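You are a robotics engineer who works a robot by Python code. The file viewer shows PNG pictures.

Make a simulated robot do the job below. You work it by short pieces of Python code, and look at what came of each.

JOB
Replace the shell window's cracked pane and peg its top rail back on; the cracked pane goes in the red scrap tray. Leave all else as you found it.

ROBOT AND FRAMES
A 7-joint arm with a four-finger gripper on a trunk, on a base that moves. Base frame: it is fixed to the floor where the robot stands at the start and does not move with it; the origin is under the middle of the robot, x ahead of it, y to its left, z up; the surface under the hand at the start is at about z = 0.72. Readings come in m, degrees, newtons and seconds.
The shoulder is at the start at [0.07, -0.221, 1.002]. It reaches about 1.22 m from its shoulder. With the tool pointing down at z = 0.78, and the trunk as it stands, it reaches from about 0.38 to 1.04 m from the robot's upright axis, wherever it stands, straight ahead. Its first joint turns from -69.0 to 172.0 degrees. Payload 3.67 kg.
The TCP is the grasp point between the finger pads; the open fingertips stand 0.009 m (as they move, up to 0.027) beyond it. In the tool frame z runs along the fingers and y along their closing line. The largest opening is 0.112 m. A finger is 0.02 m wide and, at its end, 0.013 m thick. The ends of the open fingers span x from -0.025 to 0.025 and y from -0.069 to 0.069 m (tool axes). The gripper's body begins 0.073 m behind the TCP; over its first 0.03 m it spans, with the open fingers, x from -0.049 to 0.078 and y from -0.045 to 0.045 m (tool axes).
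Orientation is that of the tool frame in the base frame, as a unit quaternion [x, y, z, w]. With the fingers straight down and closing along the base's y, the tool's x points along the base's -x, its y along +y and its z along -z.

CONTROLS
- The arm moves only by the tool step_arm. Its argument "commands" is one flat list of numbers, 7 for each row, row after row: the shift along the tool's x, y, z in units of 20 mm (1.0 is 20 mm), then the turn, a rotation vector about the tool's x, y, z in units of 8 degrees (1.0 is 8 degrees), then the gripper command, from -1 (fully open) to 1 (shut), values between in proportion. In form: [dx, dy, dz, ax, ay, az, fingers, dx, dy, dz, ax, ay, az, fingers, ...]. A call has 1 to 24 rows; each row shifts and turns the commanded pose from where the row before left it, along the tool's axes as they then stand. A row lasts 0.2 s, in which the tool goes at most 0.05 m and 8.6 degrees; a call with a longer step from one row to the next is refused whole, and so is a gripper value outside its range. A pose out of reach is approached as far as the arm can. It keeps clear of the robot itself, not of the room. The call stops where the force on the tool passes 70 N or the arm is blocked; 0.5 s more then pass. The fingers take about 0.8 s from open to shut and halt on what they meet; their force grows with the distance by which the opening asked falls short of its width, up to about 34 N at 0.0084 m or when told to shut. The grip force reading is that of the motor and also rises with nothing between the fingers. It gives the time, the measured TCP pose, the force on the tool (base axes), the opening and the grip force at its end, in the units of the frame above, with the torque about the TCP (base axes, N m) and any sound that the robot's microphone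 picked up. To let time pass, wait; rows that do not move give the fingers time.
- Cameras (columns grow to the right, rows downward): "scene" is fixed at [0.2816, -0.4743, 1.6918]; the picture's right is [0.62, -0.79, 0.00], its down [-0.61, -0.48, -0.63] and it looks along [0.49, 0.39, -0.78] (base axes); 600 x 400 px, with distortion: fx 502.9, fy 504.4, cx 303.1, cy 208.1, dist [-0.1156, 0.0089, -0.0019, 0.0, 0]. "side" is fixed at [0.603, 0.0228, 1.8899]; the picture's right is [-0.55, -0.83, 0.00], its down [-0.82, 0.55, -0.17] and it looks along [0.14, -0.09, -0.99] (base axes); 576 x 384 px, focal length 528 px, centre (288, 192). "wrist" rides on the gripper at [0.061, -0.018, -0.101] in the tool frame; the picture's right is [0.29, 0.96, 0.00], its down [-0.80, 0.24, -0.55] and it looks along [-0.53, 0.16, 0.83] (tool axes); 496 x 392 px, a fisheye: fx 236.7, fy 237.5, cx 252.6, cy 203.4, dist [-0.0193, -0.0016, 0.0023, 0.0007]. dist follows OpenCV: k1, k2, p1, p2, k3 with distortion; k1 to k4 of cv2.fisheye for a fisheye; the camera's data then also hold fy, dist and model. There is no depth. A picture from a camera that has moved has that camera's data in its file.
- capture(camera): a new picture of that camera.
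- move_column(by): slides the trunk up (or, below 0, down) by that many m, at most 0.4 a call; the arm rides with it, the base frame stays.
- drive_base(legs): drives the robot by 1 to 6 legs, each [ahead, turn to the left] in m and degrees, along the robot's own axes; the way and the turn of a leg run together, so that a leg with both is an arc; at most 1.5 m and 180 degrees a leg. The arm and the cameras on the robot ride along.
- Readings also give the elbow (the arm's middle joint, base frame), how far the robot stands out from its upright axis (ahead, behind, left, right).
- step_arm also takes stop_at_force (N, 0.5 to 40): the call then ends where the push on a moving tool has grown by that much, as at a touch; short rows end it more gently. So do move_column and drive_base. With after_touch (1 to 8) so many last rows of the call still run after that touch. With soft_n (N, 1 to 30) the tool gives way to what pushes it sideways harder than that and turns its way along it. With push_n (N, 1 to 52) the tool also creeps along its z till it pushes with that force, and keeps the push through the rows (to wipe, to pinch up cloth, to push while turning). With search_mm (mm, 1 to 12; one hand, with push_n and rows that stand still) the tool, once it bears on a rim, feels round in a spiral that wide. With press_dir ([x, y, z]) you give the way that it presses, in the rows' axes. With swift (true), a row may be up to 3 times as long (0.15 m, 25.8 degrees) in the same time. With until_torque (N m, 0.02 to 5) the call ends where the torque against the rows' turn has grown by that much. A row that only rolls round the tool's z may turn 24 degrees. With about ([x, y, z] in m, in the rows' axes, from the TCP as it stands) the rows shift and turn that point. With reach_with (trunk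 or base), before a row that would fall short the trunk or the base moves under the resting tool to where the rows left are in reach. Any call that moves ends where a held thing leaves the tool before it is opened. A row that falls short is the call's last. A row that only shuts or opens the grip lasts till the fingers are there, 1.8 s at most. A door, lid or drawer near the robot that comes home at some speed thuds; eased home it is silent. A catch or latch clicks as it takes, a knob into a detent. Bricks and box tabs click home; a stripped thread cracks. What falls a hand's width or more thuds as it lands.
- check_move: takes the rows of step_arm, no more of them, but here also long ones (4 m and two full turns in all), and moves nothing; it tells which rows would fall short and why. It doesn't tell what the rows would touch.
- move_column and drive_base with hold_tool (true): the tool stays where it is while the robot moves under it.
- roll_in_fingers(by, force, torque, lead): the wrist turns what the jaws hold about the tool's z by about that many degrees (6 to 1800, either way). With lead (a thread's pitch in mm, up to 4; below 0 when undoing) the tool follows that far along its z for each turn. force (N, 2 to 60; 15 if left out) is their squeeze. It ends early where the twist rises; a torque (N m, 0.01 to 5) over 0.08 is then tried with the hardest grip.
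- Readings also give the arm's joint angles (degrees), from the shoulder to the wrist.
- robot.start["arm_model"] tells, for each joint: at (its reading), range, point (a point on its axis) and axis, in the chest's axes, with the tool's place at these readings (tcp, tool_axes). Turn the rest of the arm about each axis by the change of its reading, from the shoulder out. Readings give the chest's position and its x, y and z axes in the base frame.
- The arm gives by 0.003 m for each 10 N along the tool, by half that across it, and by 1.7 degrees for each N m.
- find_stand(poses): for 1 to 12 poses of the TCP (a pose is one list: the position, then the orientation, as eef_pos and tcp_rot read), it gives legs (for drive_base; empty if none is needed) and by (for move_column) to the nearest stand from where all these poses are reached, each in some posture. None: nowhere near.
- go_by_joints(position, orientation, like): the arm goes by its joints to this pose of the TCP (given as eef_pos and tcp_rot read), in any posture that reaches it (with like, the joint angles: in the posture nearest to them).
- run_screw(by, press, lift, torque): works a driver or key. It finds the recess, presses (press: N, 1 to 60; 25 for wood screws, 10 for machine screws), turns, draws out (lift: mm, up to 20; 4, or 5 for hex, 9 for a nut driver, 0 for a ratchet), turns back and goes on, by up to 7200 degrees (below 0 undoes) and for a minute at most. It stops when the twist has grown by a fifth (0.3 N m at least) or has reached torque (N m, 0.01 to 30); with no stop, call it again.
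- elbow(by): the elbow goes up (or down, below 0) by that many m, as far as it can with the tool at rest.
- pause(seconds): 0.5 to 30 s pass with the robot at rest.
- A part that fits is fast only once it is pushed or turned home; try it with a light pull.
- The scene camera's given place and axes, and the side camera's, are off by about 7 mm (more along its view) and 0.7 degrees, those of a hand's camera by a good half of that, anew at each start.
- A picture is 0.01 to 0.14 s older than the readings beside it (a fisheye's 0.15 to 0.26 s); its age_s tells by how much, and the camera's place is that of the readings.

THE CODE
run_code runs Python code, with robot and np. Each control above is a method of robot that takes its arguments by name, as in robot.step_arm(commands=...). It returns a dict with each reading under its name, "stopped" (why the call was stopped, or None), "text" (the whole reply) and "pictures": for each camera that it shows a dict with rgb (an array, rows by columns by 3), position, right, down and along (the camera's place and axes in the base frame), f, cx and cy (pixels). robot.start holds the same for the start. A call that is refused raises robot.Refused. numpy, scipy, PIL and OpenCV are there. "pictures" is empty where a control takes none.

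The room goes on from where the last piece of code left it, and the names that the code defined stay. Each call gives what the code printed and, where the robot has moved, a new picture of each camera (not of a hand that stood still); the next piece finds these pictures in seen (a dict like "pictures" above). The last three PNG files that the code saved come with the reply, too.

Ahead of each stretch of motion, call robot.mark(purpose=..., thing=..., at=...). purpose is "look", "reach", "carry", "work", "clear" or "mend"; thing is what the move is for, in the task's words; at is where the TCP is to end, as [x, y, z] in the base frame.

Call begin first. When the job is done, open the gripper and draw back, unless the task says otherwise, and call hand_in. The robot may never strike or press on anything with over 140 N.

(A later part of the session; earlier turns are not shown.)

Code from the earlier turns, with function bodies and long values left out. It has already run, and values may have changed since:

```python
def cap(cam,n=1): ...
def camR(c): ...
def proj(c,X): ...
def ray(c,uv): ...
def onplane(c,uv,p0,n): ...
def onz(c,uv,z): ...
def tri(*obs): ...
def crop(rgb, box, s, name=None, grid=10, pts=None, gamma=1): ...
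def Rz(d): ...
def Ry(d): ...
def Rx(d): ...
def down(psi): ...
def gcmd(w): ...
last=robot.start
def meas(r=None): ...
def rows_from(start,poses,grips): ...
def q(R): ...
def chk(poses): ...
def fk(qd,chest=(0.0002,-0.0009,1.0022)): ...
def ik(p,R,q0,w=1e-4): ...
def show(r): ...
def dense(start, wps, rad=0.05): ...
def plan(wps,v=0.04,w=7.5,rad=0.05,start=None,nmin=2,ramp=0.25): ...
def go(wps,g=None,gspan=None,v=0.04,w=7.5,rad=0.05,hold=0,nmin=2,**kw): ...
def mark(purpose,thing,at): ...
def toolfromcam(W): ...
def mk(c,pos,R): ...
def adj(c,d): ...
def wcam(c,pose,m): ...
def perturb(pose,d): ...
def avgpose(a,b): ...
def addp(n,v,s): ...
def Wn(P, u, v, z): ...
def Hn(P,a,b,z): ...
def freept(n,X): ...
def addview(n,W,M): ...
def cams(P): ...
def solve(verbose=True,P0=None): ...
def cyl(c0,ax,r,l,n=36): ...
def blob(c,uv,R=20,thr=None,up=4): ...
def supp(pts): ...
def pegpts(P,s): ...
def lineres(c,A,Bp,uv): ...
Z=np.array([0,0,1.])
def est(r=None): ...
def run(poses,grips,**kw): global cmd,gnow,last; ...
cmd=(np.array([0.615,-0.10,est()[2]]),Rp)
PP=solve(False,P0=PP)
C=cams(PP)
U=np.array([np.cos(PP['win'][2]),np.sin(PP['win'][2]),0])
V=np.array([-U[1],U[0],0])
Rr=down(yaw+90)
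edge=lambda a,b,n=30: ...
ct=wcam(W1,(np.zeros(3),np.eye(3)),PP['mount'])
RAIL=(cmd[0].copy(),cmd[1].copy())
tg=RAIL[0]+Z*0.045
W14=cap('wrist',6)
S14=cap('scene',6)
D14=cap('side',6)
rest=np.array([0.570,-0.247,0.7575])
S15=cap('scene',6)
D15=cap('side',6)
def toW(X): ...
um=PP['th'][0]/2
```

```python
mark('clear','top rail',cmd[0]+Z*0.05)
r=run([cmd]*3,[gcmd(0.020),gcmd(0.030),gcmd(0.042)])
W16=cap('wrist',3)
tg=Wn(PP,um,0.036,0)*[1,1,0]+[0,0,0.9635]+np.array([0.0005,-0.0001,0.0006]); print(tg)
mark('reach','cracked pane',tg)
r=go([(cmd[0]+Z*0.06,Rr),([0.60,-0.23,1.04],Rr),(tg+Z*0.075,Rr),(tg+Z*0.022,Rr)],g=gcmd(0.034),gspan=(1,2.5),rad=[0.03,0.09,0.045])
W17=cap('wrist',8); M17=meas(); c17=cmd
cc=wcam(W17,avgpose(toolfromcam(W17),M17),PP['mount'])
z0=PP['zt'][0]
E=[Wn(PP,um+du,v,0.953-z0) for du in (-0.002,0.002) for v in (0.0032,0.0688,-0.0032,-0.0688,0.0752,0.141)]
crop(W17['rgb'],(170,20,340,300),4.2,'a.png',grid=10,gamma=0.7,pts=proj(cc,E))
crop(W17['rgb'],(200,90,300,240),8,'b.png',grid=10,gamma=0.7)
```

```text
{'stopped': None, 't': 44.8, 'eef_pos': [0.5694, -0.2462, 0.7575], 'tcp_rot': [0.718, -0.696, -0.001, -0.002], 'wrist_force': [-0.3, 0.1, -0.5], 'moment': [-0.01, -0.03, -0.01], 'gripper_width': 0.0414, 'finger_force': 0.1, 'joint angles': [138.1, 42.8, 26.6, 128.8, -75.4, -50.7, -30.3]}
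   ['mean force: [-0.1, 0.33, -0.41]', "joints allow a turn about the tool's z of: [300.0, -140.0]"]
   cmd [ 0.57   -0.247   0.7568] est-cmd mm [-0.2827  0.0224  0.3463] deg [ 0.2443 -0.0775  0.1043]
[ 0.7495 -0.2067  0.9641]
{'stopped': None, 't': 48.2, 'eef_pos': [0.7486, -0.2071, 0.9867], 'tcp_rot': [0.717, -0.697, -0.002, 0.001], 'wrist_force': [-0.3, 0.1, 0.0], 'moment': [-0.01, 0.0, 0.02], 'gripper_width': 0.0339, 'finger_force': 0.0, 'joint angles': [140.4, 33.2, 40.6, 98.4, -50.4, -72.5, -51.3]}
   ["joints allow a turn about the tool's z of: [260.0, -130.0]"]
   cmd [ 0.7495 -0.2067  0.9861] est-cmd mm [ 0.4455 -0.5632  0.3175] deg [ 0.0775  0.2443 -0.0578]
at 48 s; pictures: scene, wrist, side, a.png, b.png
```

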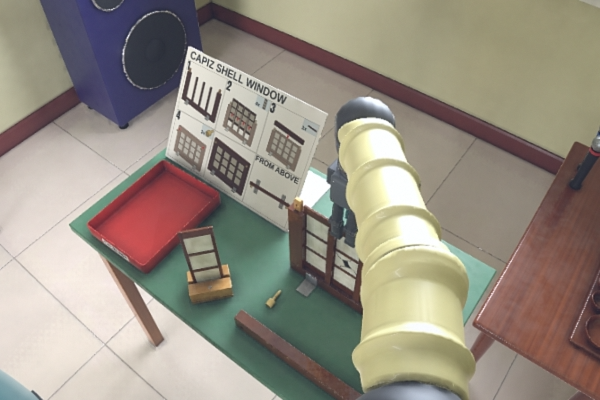

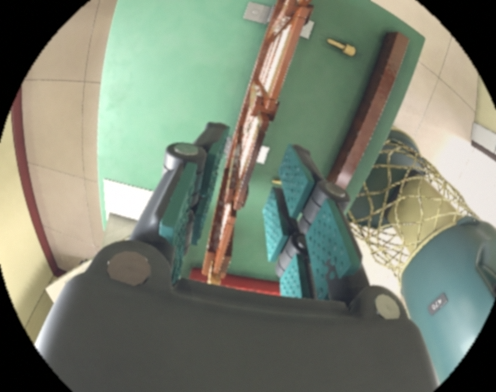

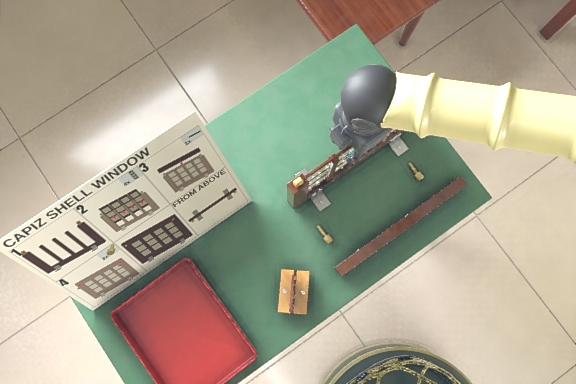

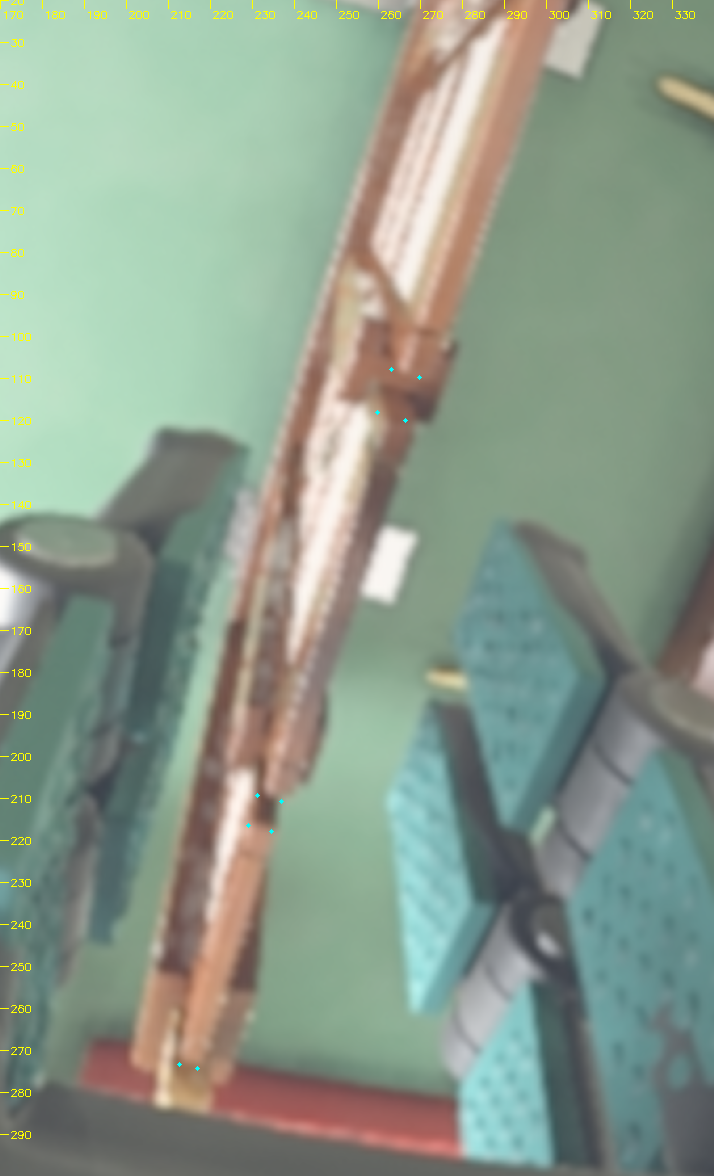

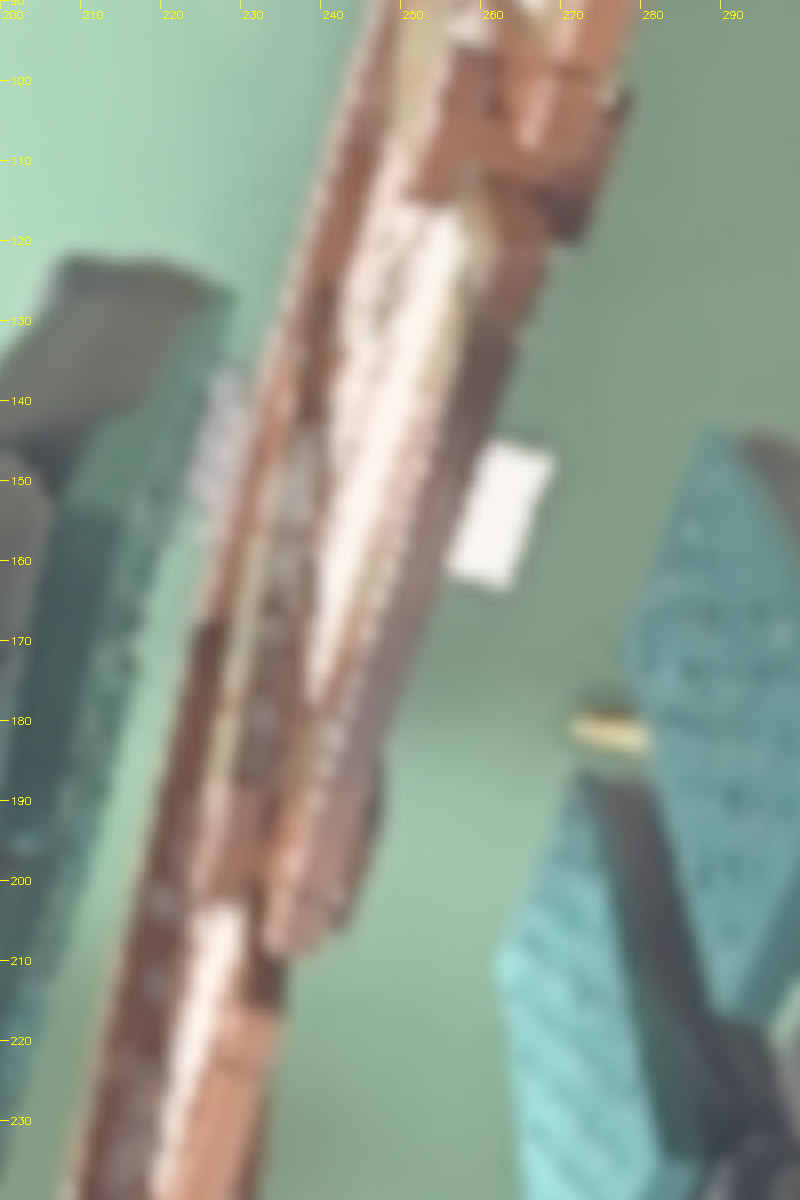

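```python
zz=0.0325
e=np.array([onz(ct,uv,zz) for uv in ((268.5,121),(262,119),(238.5,210),(232.8,208.7),(235.5,217),(229.3,215.8))]); print(e)
print('mullion tops',[onz(ct,uv,0.0535) for uv in ((250,114.8),(272.5,120.5),(279,101.5),(256,96),(224,202),(243,206.5))])
dy=0.0007
tg=cmd[0]-Z*0.022+cmd[1][:,1]*dy; c0=cmd[0]
mark('reach','cracked pane',tg)
r=run([(c0+(tg-c0)*t,Rr) for t in (0.15,0.5,0.85,1,1,1,1,1)],[gcmd(0.031),gcmd(0.026),gcmd(0.020),gcmd(0.014),gcmd(0.008),1,1,1])
W18=cap('wrist',8); S18=cap('scene',6); PANE=(cmd[0].copy(),cmd[1].copy())
crop(W18['rgb'],(200,70,310,260),6,'a.png',grid=10,gamma=0.7)
crop(S18['rgb'],(315,200,375,262),14,'b.png',gamma=0.7)
```

```text
[[ 0.0321  0.003   0.0325]
 [ 0.0322 -0.0009  0.0325]
 [-0.0322  0.0026  0.0325]
 [-0.0323 -0.0014  0.0325]
 [-0.0386  0.0021  0.0325]
 [-0.0389 -0.0023  0.0325]]
mullion tops [array([ 0.0283, -0.007 ,  0.0535]), array([0.0289, 0.0083, 0.0535]), array([0.0426, 0.0083, 0.0535]), array([ 0.0416, -0.007 ,  0.0535]), array([-0.0426, -0.0074,  0.0535]), array([-0.0424,  0.008 ,  0.0535])]
{'stopped': None, 't': 50.4, 'eef_pos': [0.7485, -0.2069, 0.964], 'tcp_rot': [0.717, -0.697, -0.002, 0.0], 'wrist_force': [-0.5, -0.9, 0.9], 'moment': [-0.06, -0.05, 0.02], 'gripper_width': 0.0054, 'finger_force': 32.4, 'joint angles': [139.5, 33.2, 39.8, 99.5, -51.2, -70.4, -50.7]}
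   ['mean force: [0.07, -0.06, 0.05]', "joints allow a turn about the tool's z of: [260.0, -130.0]"]
   cmd [ 0.7488 -0.2067  0.9641] est-cmd mm [ 1.0096 -0.2464  0.4656] deg [ 0.1597  0.1644 -0.0578]
at 50 s; pictures: scene, wrist, side, a.png, b.png
```

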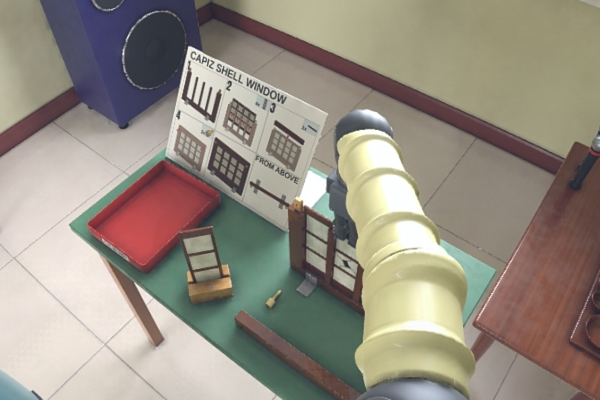

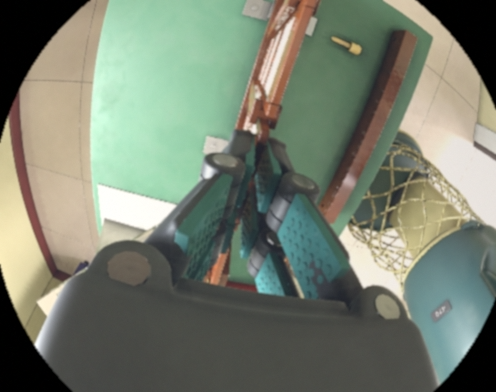

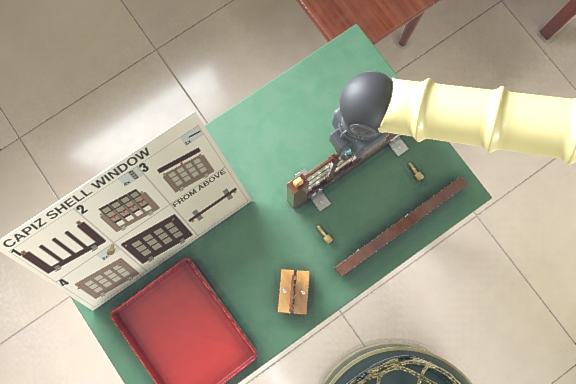

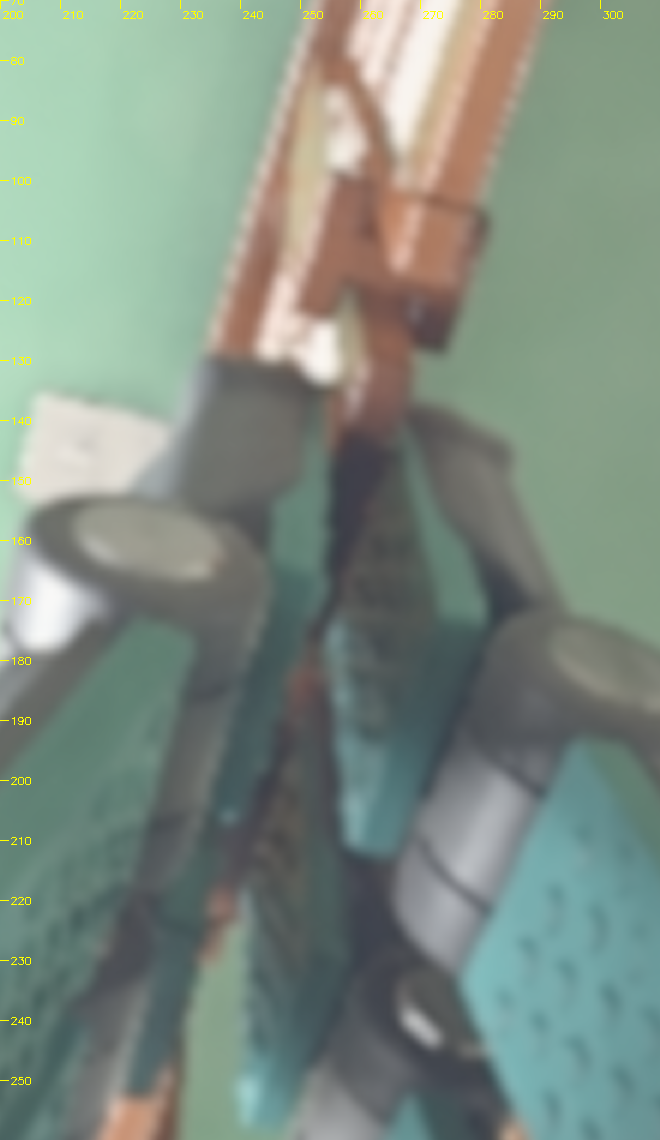

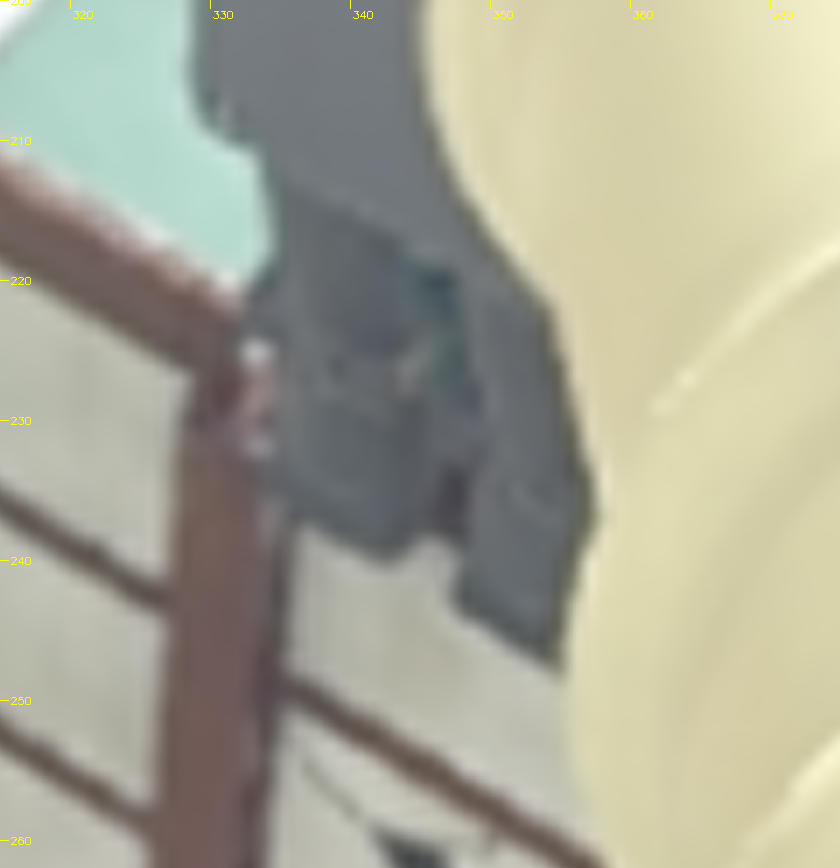

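```python
tg=PANE[0]+Z*0.200
mark('work','cracked pane',tg)
r=go([(tg,Rr)],v=0.012,stop_at_force=12)
W19=cap('wrist',8); S19=cap('scene',8); D19=cap('side',8); M19=meas(); c19=cmd
crop(W19['rgb'],(200,70,310,260),6,'a.png',grid=10,gamma=0.7)
crop(S19['rgb'],(300,120,410,280),7,'b.png',gamma=0.7)
crop(D19['rgb'],(305,90,405,190),10,'c.png',gamma=0.9)
```

```text
{'stopped': None, 't': 59.2, 'eef_pos': [0.7467, -0.2077, 1.1638], 'tcp_rot': [0.717, -0.697, -0.001, -0.001], 'wrist_force': [-0.2, -0.3, -0.4], 'moment': [0.0, -0.03, 0.01], 'gripper_width': 0.0054, 'finger_force': 32.1, 'joint angles': [147.4, 30.5, 44.7, 86.6, -42.9, -87.8, -56.6]}
   ["joints allow a turn about the tool's z of: [260.0, -130.0]"]
   cmd [ 0.7488 -0.2067  1.1641] est-cmd mm [-0.6694 -1.202  -0.0947] deg [ 0.162   0.0024 -0.0578]
at 59 s; pictures: scene, wrist, side, a.png, b.png, c.png
```

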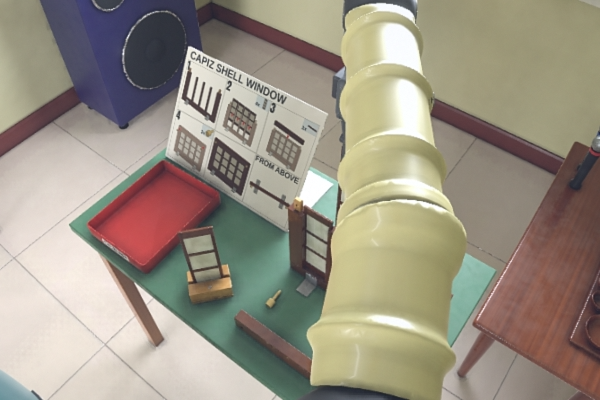

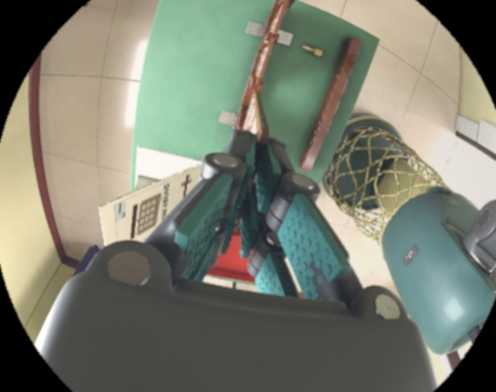

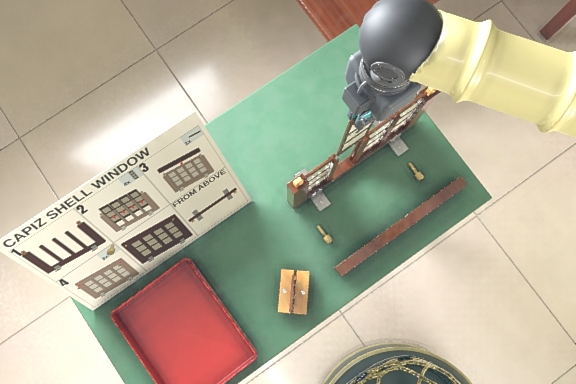

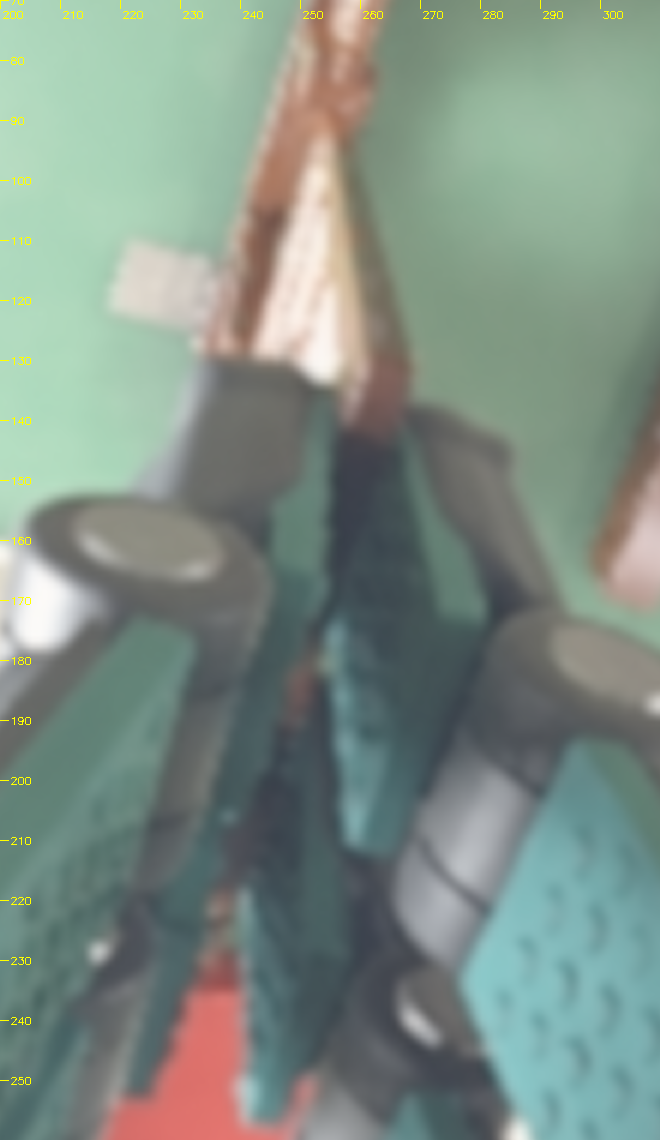

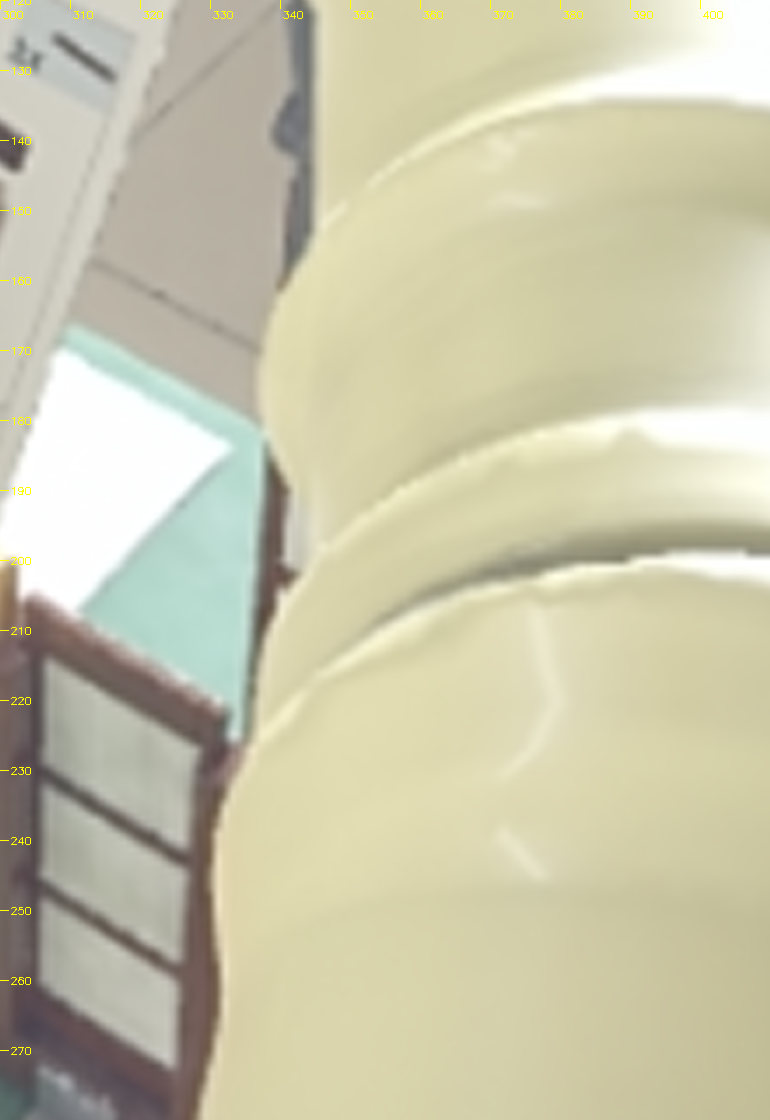

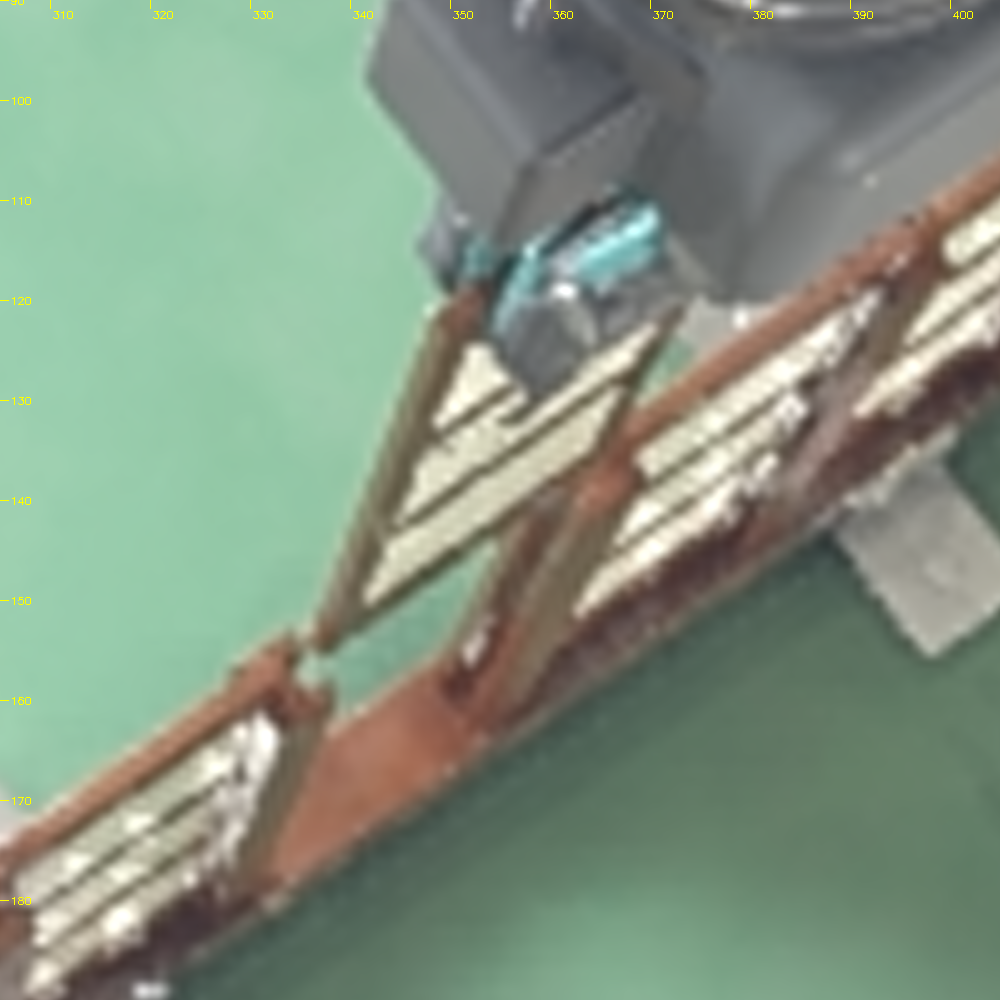

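```python
C=cams(PP)
crop(D19['rgb'],(100,245,270,384),6,'a.png',gamma=0.8); crop(S19['rgb'],(78,150,230,282),7,'b.png',gamma=0.8)
for a,b in (((219,193),(186,257.5)),((163,159.5),(110.5,314)),((143,265),(257,357))): print(tri((C['S'],a),(C['D'],b)))
print(onz(C['S'],(86.5,224),0.76),'floor',[onz(C['S'],uv,0.721) for uv in ((164.5,169.5),(213,198),(95,230))])
LP=0.2155
def tiltpose(tip,tilt,yw=0):
    R=Rz(yw)@Ry(-tilt)@down(90); return (np.array(tip,float)-R[:,2]*LP,R)
wps=[(cmd[0]+Z*0.045,Rr),tiltpose([0.745,0.03,1.0],28,2),tiltpose([0.735,0.255,0.87],58,2),tiltpose([0.738,0.262,0.738],65,2)]
poses,us=plan(wps,v=0.042,rad=[0.035,0.12,0.08]); print(len(poses))
qq=np.array(last['joint angles'])
for p,R in poses:
    qq,e=ik(p,R,qq); pts=fk(qq)[2]; print(p,'tip',p+R[:,2]*LP,qq.round(),'elbow',pts[3].round(2),round(e,3))
print(robot.check_move(commands=rows_from(cmd,poses,[1]*len(poses)))['text'])
```

```text
(array([0.7682, 0.1799, 0.7576]), [np.float64(0.00015438156166724655), np.float64(0.00015438156166729052)])
(array([0.7559, 0.3738, 0.7581]), [np.float64(0.0004292164538036437), np.float64(0.0004292164538038629)])
(array([0.5134, 0.1641, 0.7599]), [np.float64(0.0008942474178888234), np.float64(0.0008942474178888757)])
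[0.5008 0.3563 0.76  ] floor [array([0.7533, 0.376 , 0.721 ]), array([0.7658, 0.2056, 0.721 ]), array([0.5125, 0.3593, 0.721 ])]
21
[ 0.7488 -0.2067  1.1677] tip [ 0.7488 -0.2067  0.9522] [147.  30.  45.  86. -43. -88. -57.] elbow [ 0.34 -0.46  1.38] 0.0
[ 0.7488 -0.2067  1.1884] tip [ 0.7488 -0.2067  0.9729] [148.  30.  45.  84. -42. -90. -57.] elbow [ 0.34 -0.46  1.38] 0.0
[ 0.7372 -0.1809  1.2068] tip [ 0.7488 -0.1805  0.9916] [150.  29.  46.  86. -42. -88. -55.] elbow [ 0.33 -0.45  1.4 ] 0.0
[ 0.7202 -0.1432  1.204 ] tip [ 0.7488 -0.1422  0.9904] [152.  28.  47.  91. -44. -83. -50.] elbow [ 0.31 -0.44  1.41] 0.0
[ 0.7033 -0.1055  1.2009] tip [ 0.7486 -0.104   0.9903] [154.  27.  48.  95. -45. -77. -46.] elbow [ 0.3  -0.43  1.42] 0.0
[ 0.6863 -0.0678  1.1975] tip [ 0.7482 -0.0657  0.9911] [156.  25.  49.  99. -47. -72. -41.] elbow [ 0.29 -0.42  1.43] 0.0
[ 0.6697 -0.0305  1.1906] tip [ 0.7477 -0.0278  0.9897] [158.  23.  50. 103. -49. -67. -35.] elbow [ 0.28 -0.4   1.45] 0.0
[0.6537 0.0059 1.179 ] tip [0.7473 0.0091 0.9849] [160.  20.  50. 107. -52. -62. -29.] elbow [ 0.27 -0.37  1.46] 0.0
[0.6386 0.0409 1.1627] tip [0.7469 0.0446 0.9765] [161.  16.  50. 110. -55. -56. -23.] elbow [ 0.25 -0.34  1.48] 0.0
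[0.6245 0.0739 1.1421] tip [0.7465 0.0782 0.9645] [163.  12.  50. 113. -59. -51. -15.] elbow [ 0.24 -0.3   1.49] 0.0
[0.6117 0.1047 1.1176] tip [0.7459 0.1094 0.9491] [165.   7.  49. 116. -63. -45.  -7.] elbow [ 0.23 -0.26  1.5 ] 0.0
[0.5996 0.1339 1.0907] tip [0.7451 0.1389 0.9318] [167.   1.  48. 119. -68. -40.   3.] elbow [ 0.21 -0.2   1.5 ] 0.0
[0.5877 0.163  1.0637] tip [0.7437 0.1684 0.9151] [170.  -6.  48. 120. -74. -36.  14.] elbow [ 0.19 -0.14  1.5 ] 0.0
[0.5757 0.192  1.0367] tip [0.7415 0.1978 0.8992] [170. -11.  50. 121. -83. -36.  26.] elbow [ 0.18 -0.1   1.5 ] 0.0
[0.5645 0.2185 1.0069] tip [0.7391 0.2246 0.8807] [170. -16.  52. 122. -90. -38.  38.] elbow [ 0.18 -0.05  1.48] 0.0
[0.5557 0.2381 0.9716] tip [0.7373 0.2445 0.8558] [170. -22.  53. 122. -97. -40.  49.] elbow [ 0.18 -0.    1.46] 0.0
[0.5497 0.2493 0.9322] tip [0.7366 0.2558 0.8251] [ 163.  -23.   55.  122. -104.  -49.   56.] elbow [0.23 0.01 1.44] 0.0
[0.5466 0.2526 0.8911] tip [0.7371 0.2592 0.7906] [ 153.  -23.   57.  123. -111.  -60.   60.] elbow [0.3  0.01 1.41] 0.0
[0.5443 0.2542 0.8533] tip [0.7377 0.2609 0.7585] [ 144.  -23.   57.  122. -116.  -70.   62.] elbow [0.36 0.01 1.37] 0.0
[0.543  0.255  0.8327] tip [0.738  0.2618 0.741 ] [ 139.  -23.   56.  122. -119.  -75.   62.] elbow [0.39 0.01 1.34] 0.0
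[0.5428 0.2552 0.8291] tip [0.738 0.262 0.738] [ 138.  -23.   56.  122. -120.  -76.   63.] elbow [0.4  0.01 1.34] 0.0
every row is in reach
at 59 s; pictures: scene, wrist, side, a.png, b.png
```

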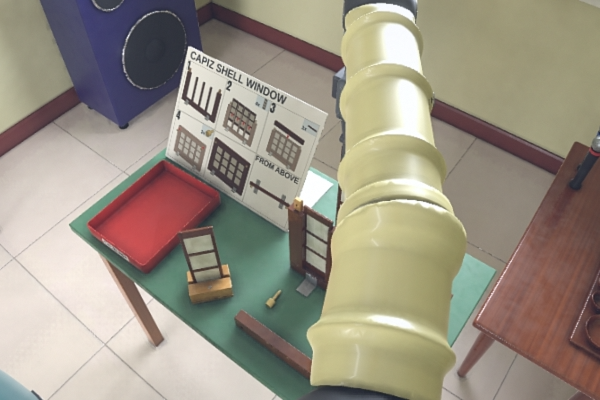

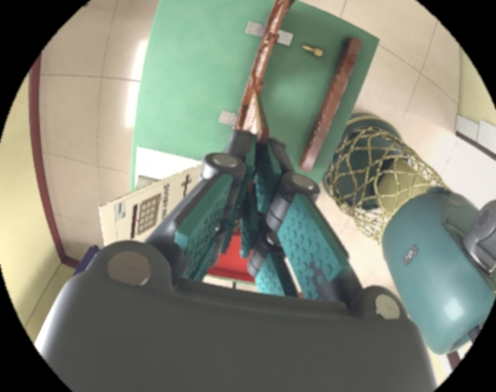

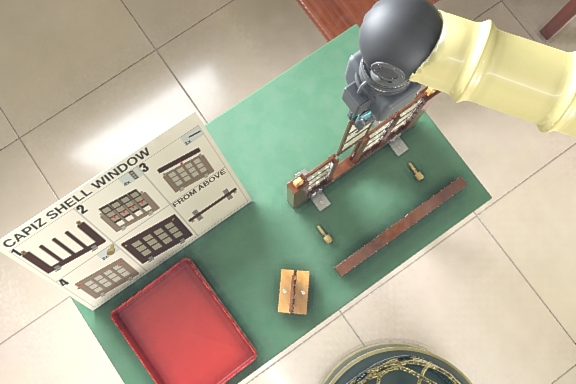

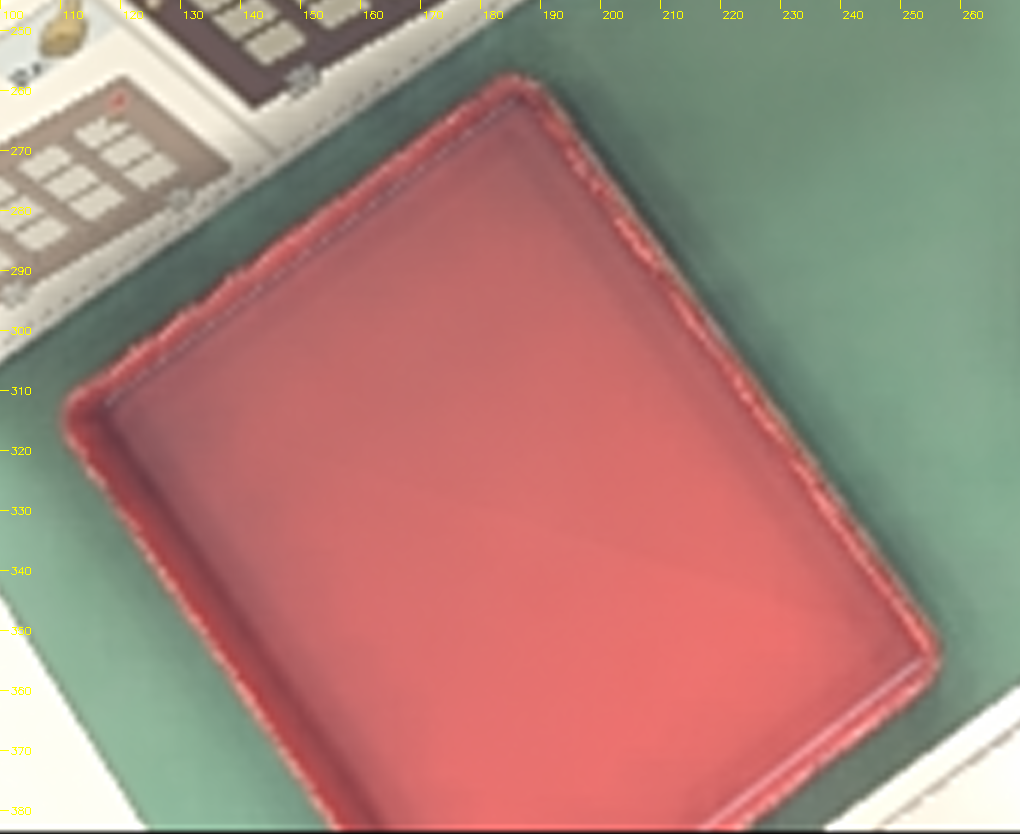

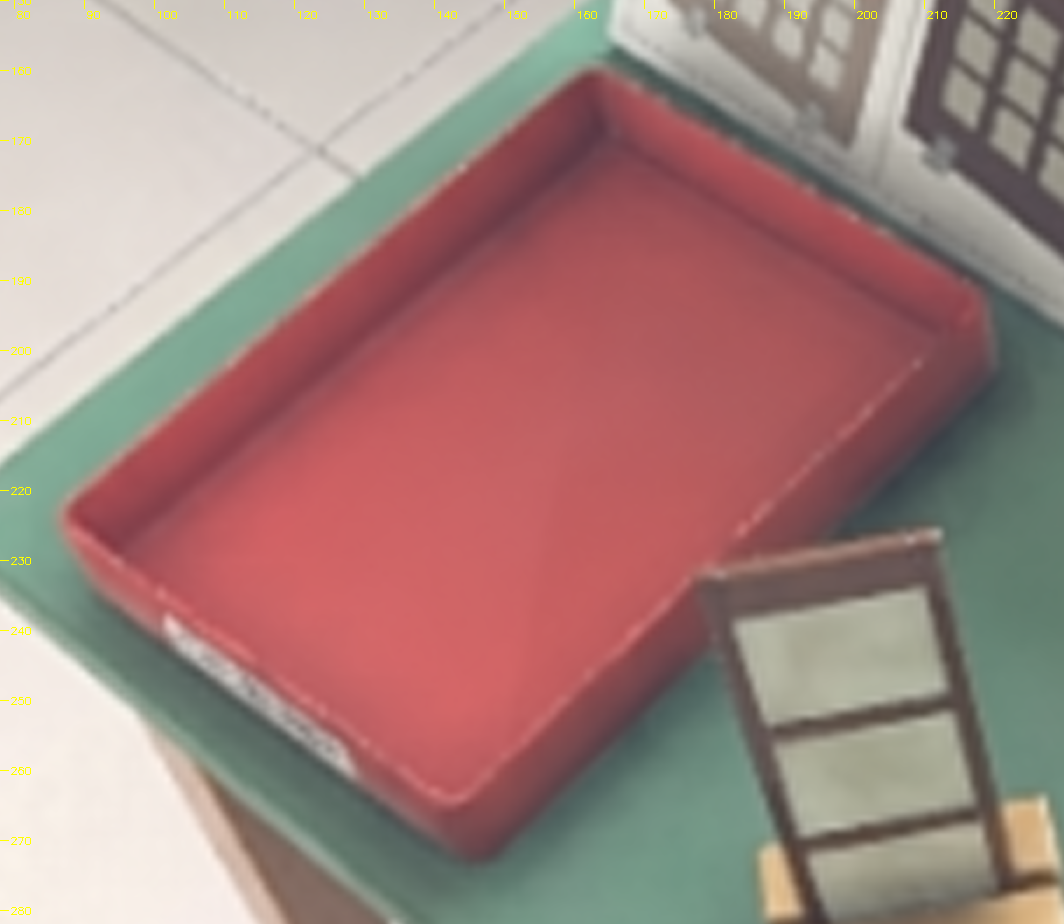

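```python
end=tiltpose([0.738,0.262,0.734],67,3.6)
wps=[(cmd[0]+Z*0.055,Rr),tiltpose([0.725,0.03,1.01],28,3),tiltpose([0.725,0.255,0.87],60,3.6),end]
poses,us=plan(wps,v=0.04,rad=[0.035,0.12,0.08]); print(len(poses), min((p+R[:,2]*LP)[2] for p,R in poses if -0.19<p[1]<0))
t=robot.check_move(commands=rows_from(cmd,poses,[1]*len(poses)))['text']; print(t)
if 'every row' in t:
    mark('carry','cracked pane',end[0])
    r=run(poses,[1]*len(poses))
    S20=cap('scene',3); D20=cap('side',3)
    crop(S20['rgb'],(40,120,260,320),5,'a.png',gamma=0.8); crop(D20['rgb'],(90,230,330,384),4.5,'b.png',gamma=0.8)
```

```text
23 0.998958544587594
every row is in reach
{'stopped': None, 't': 64.5, 'eef_pos': [0.5386, 0.2512, 0.8178], 'tcp_rot': [0.607, -0.572, 0.376, -0.404], 'wrist_force': [0.0, 0.3, 0.4], 'moment': [0.0, 0.07, 0.0], 'gripper_width': 0.0054, 'finger_force': 32.4, 'joint angles': [123.4, -15.7, 60.2, 123.5, -129.9, -91.3, 55.6]}
   ["joints allow a turn about the tool's z of: [140.0, -20.0]"]
   cmd [0.54   0.2495 0.8182] est-cmd mm [-0.7286  0.5895  0.3119] deg [0.3257 0.0348 0.0173]
at 65 s; pictures: scene, wrist, side, a.png, b.png
```

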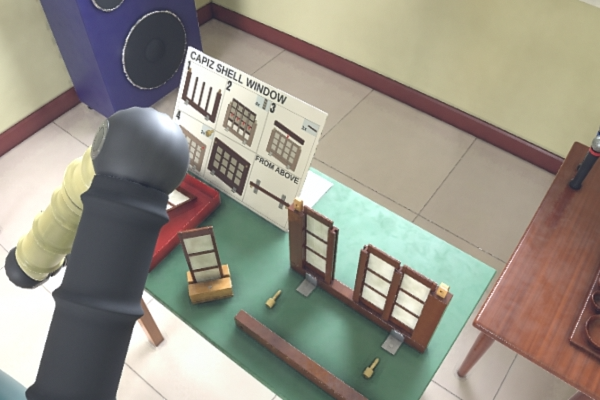

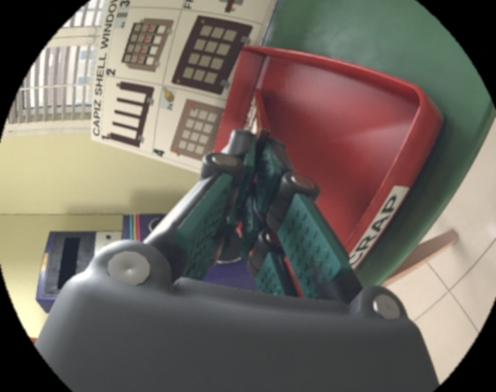

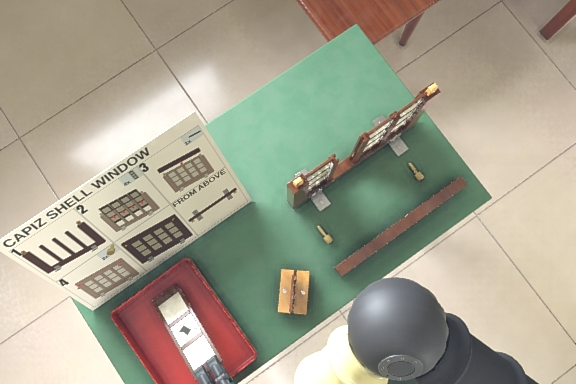

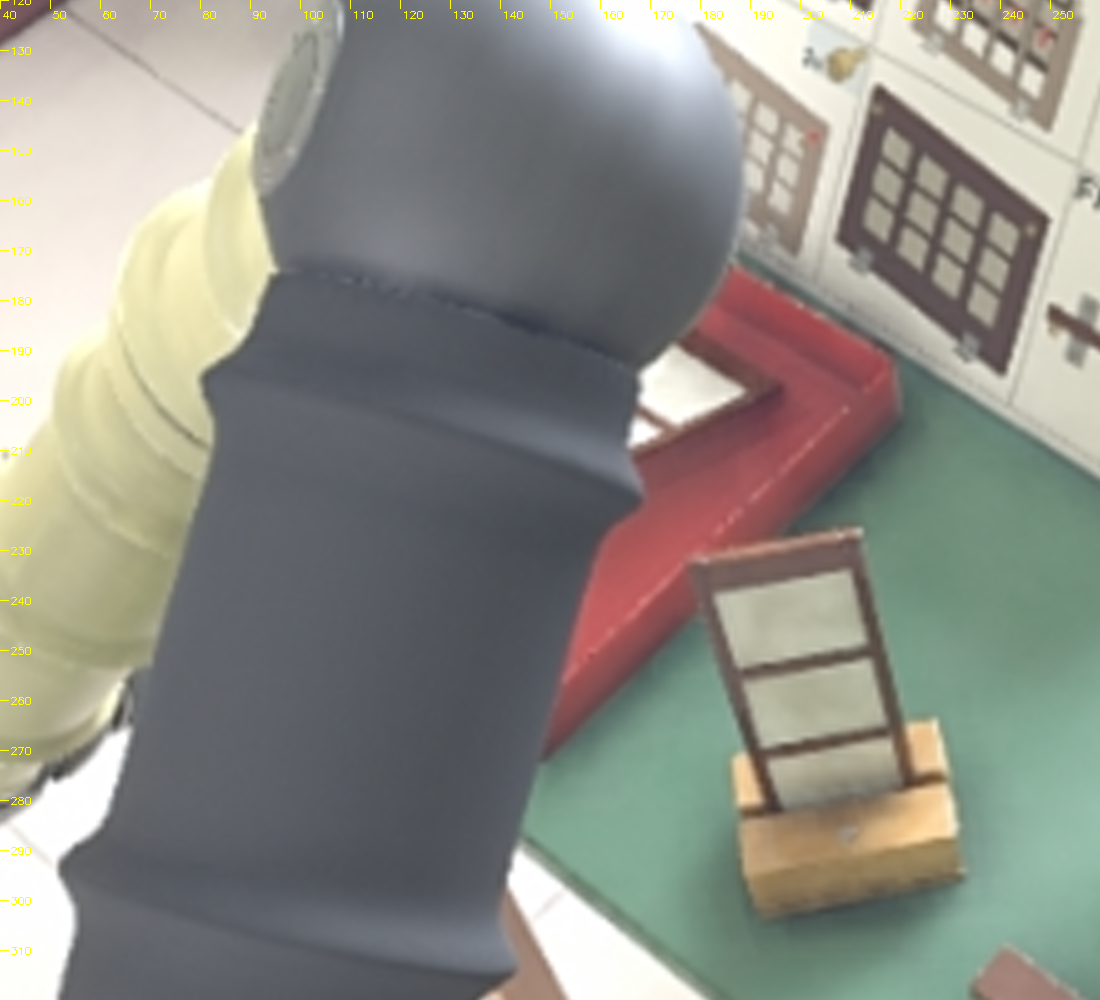

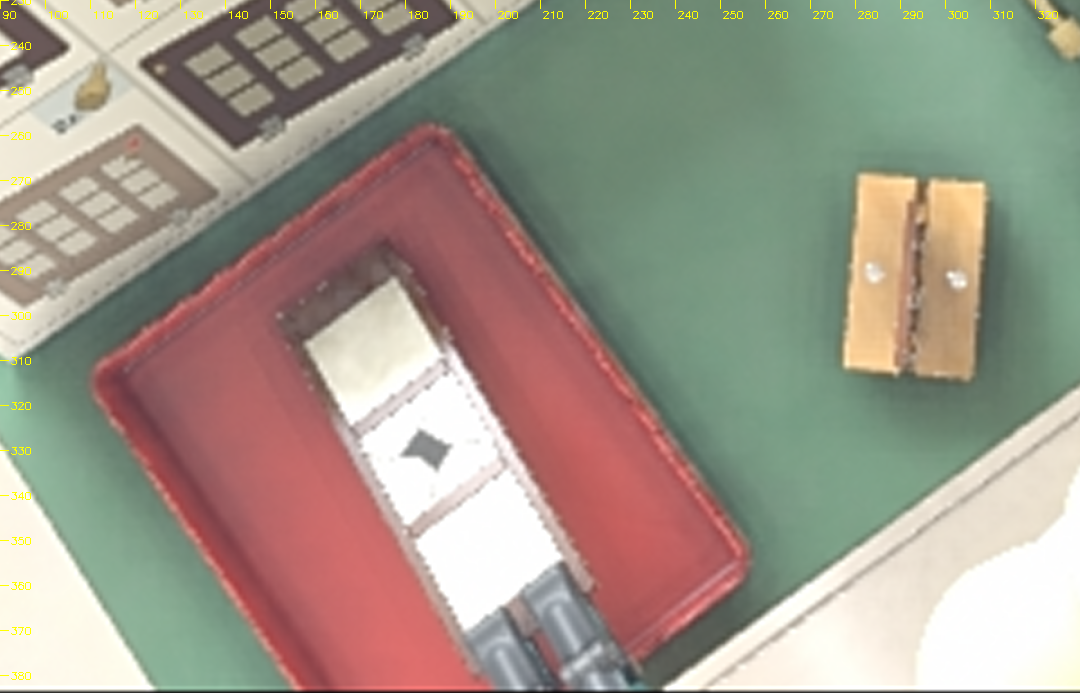

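```python
Rt=cmd[1]
mark('carry','cracked pane',cmd[0]-Z*0.010)
r=go([(cmd[0]-Z*0.010,Rt)],v=0.002,stop_at_force=1.5)
mark('clear','cracked pane',cmd[0])
r=run([cmd]*4,[gcmd(0.006),gcmd(0.016),gcmd(0.028),gcmd(0.040)])
W21=cap('wrist',3); D21=cap('side',3)
crop(W21['rgb'],(170,40,420,310),4,'a.png',gamma=0.7); crop(D21['rgb'],(90,230,330,384),4.5,'b.png',gamma=0.8)
```

```text
{'stopped': None, 't': 66.2, 'eef_pos': [0.5382, 0.2506, 0.8109], 'tcp_rot': [0.606, -0.573, 0.376, -0.404], 'wrist_force': [0.5, -0.9, -0.5], 'moment': [0.0, 0.04, -0.02], 'gripper_width': 0.0054, 'finger_force': 32.0, 'joint angles': [122.8, -16.4, 59.5, 123.1, -130.2, -91.4, 56.2]}
   ["joints allow a turn about the tool's z of: [150.0, -20.0]"]
   cmd [0.54   0.2495 0.8082] est-cmd mm [-0.2056  1.2162  1.8408] deg [ 0.4151  0.0376 -0.1177]
{'stopped': None, 't': 67.9, 'eef_pos': [0.5399, 0.2508, 0.809], 'tcp_rot': [0.608, -0.571, 0.377, -0.403], 'wrist_force': [-0.1, 0.6, -0.6], 'moment': [0.0, -0.01, 0.0], 'gripper_width': 0.0403, 'finger_force': 0.1, 'joint angles': [122.9, -16.5, 59.3, 123.1, -130.2, -91.4, 56.2]}
   ['mean force: [0.04, -0.04, -0.23]', "joints allow a turn about the tool's z of: [150.0, -20.0]"]
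   cmd [0.54   0.2495 0.8082] est-cmd mm [0.8604 0.4907 1.2401] deg [0.1012 0.0277 0.063 ]
at 68 s; pictures: scene, wrist, side, a.png, b.png
```

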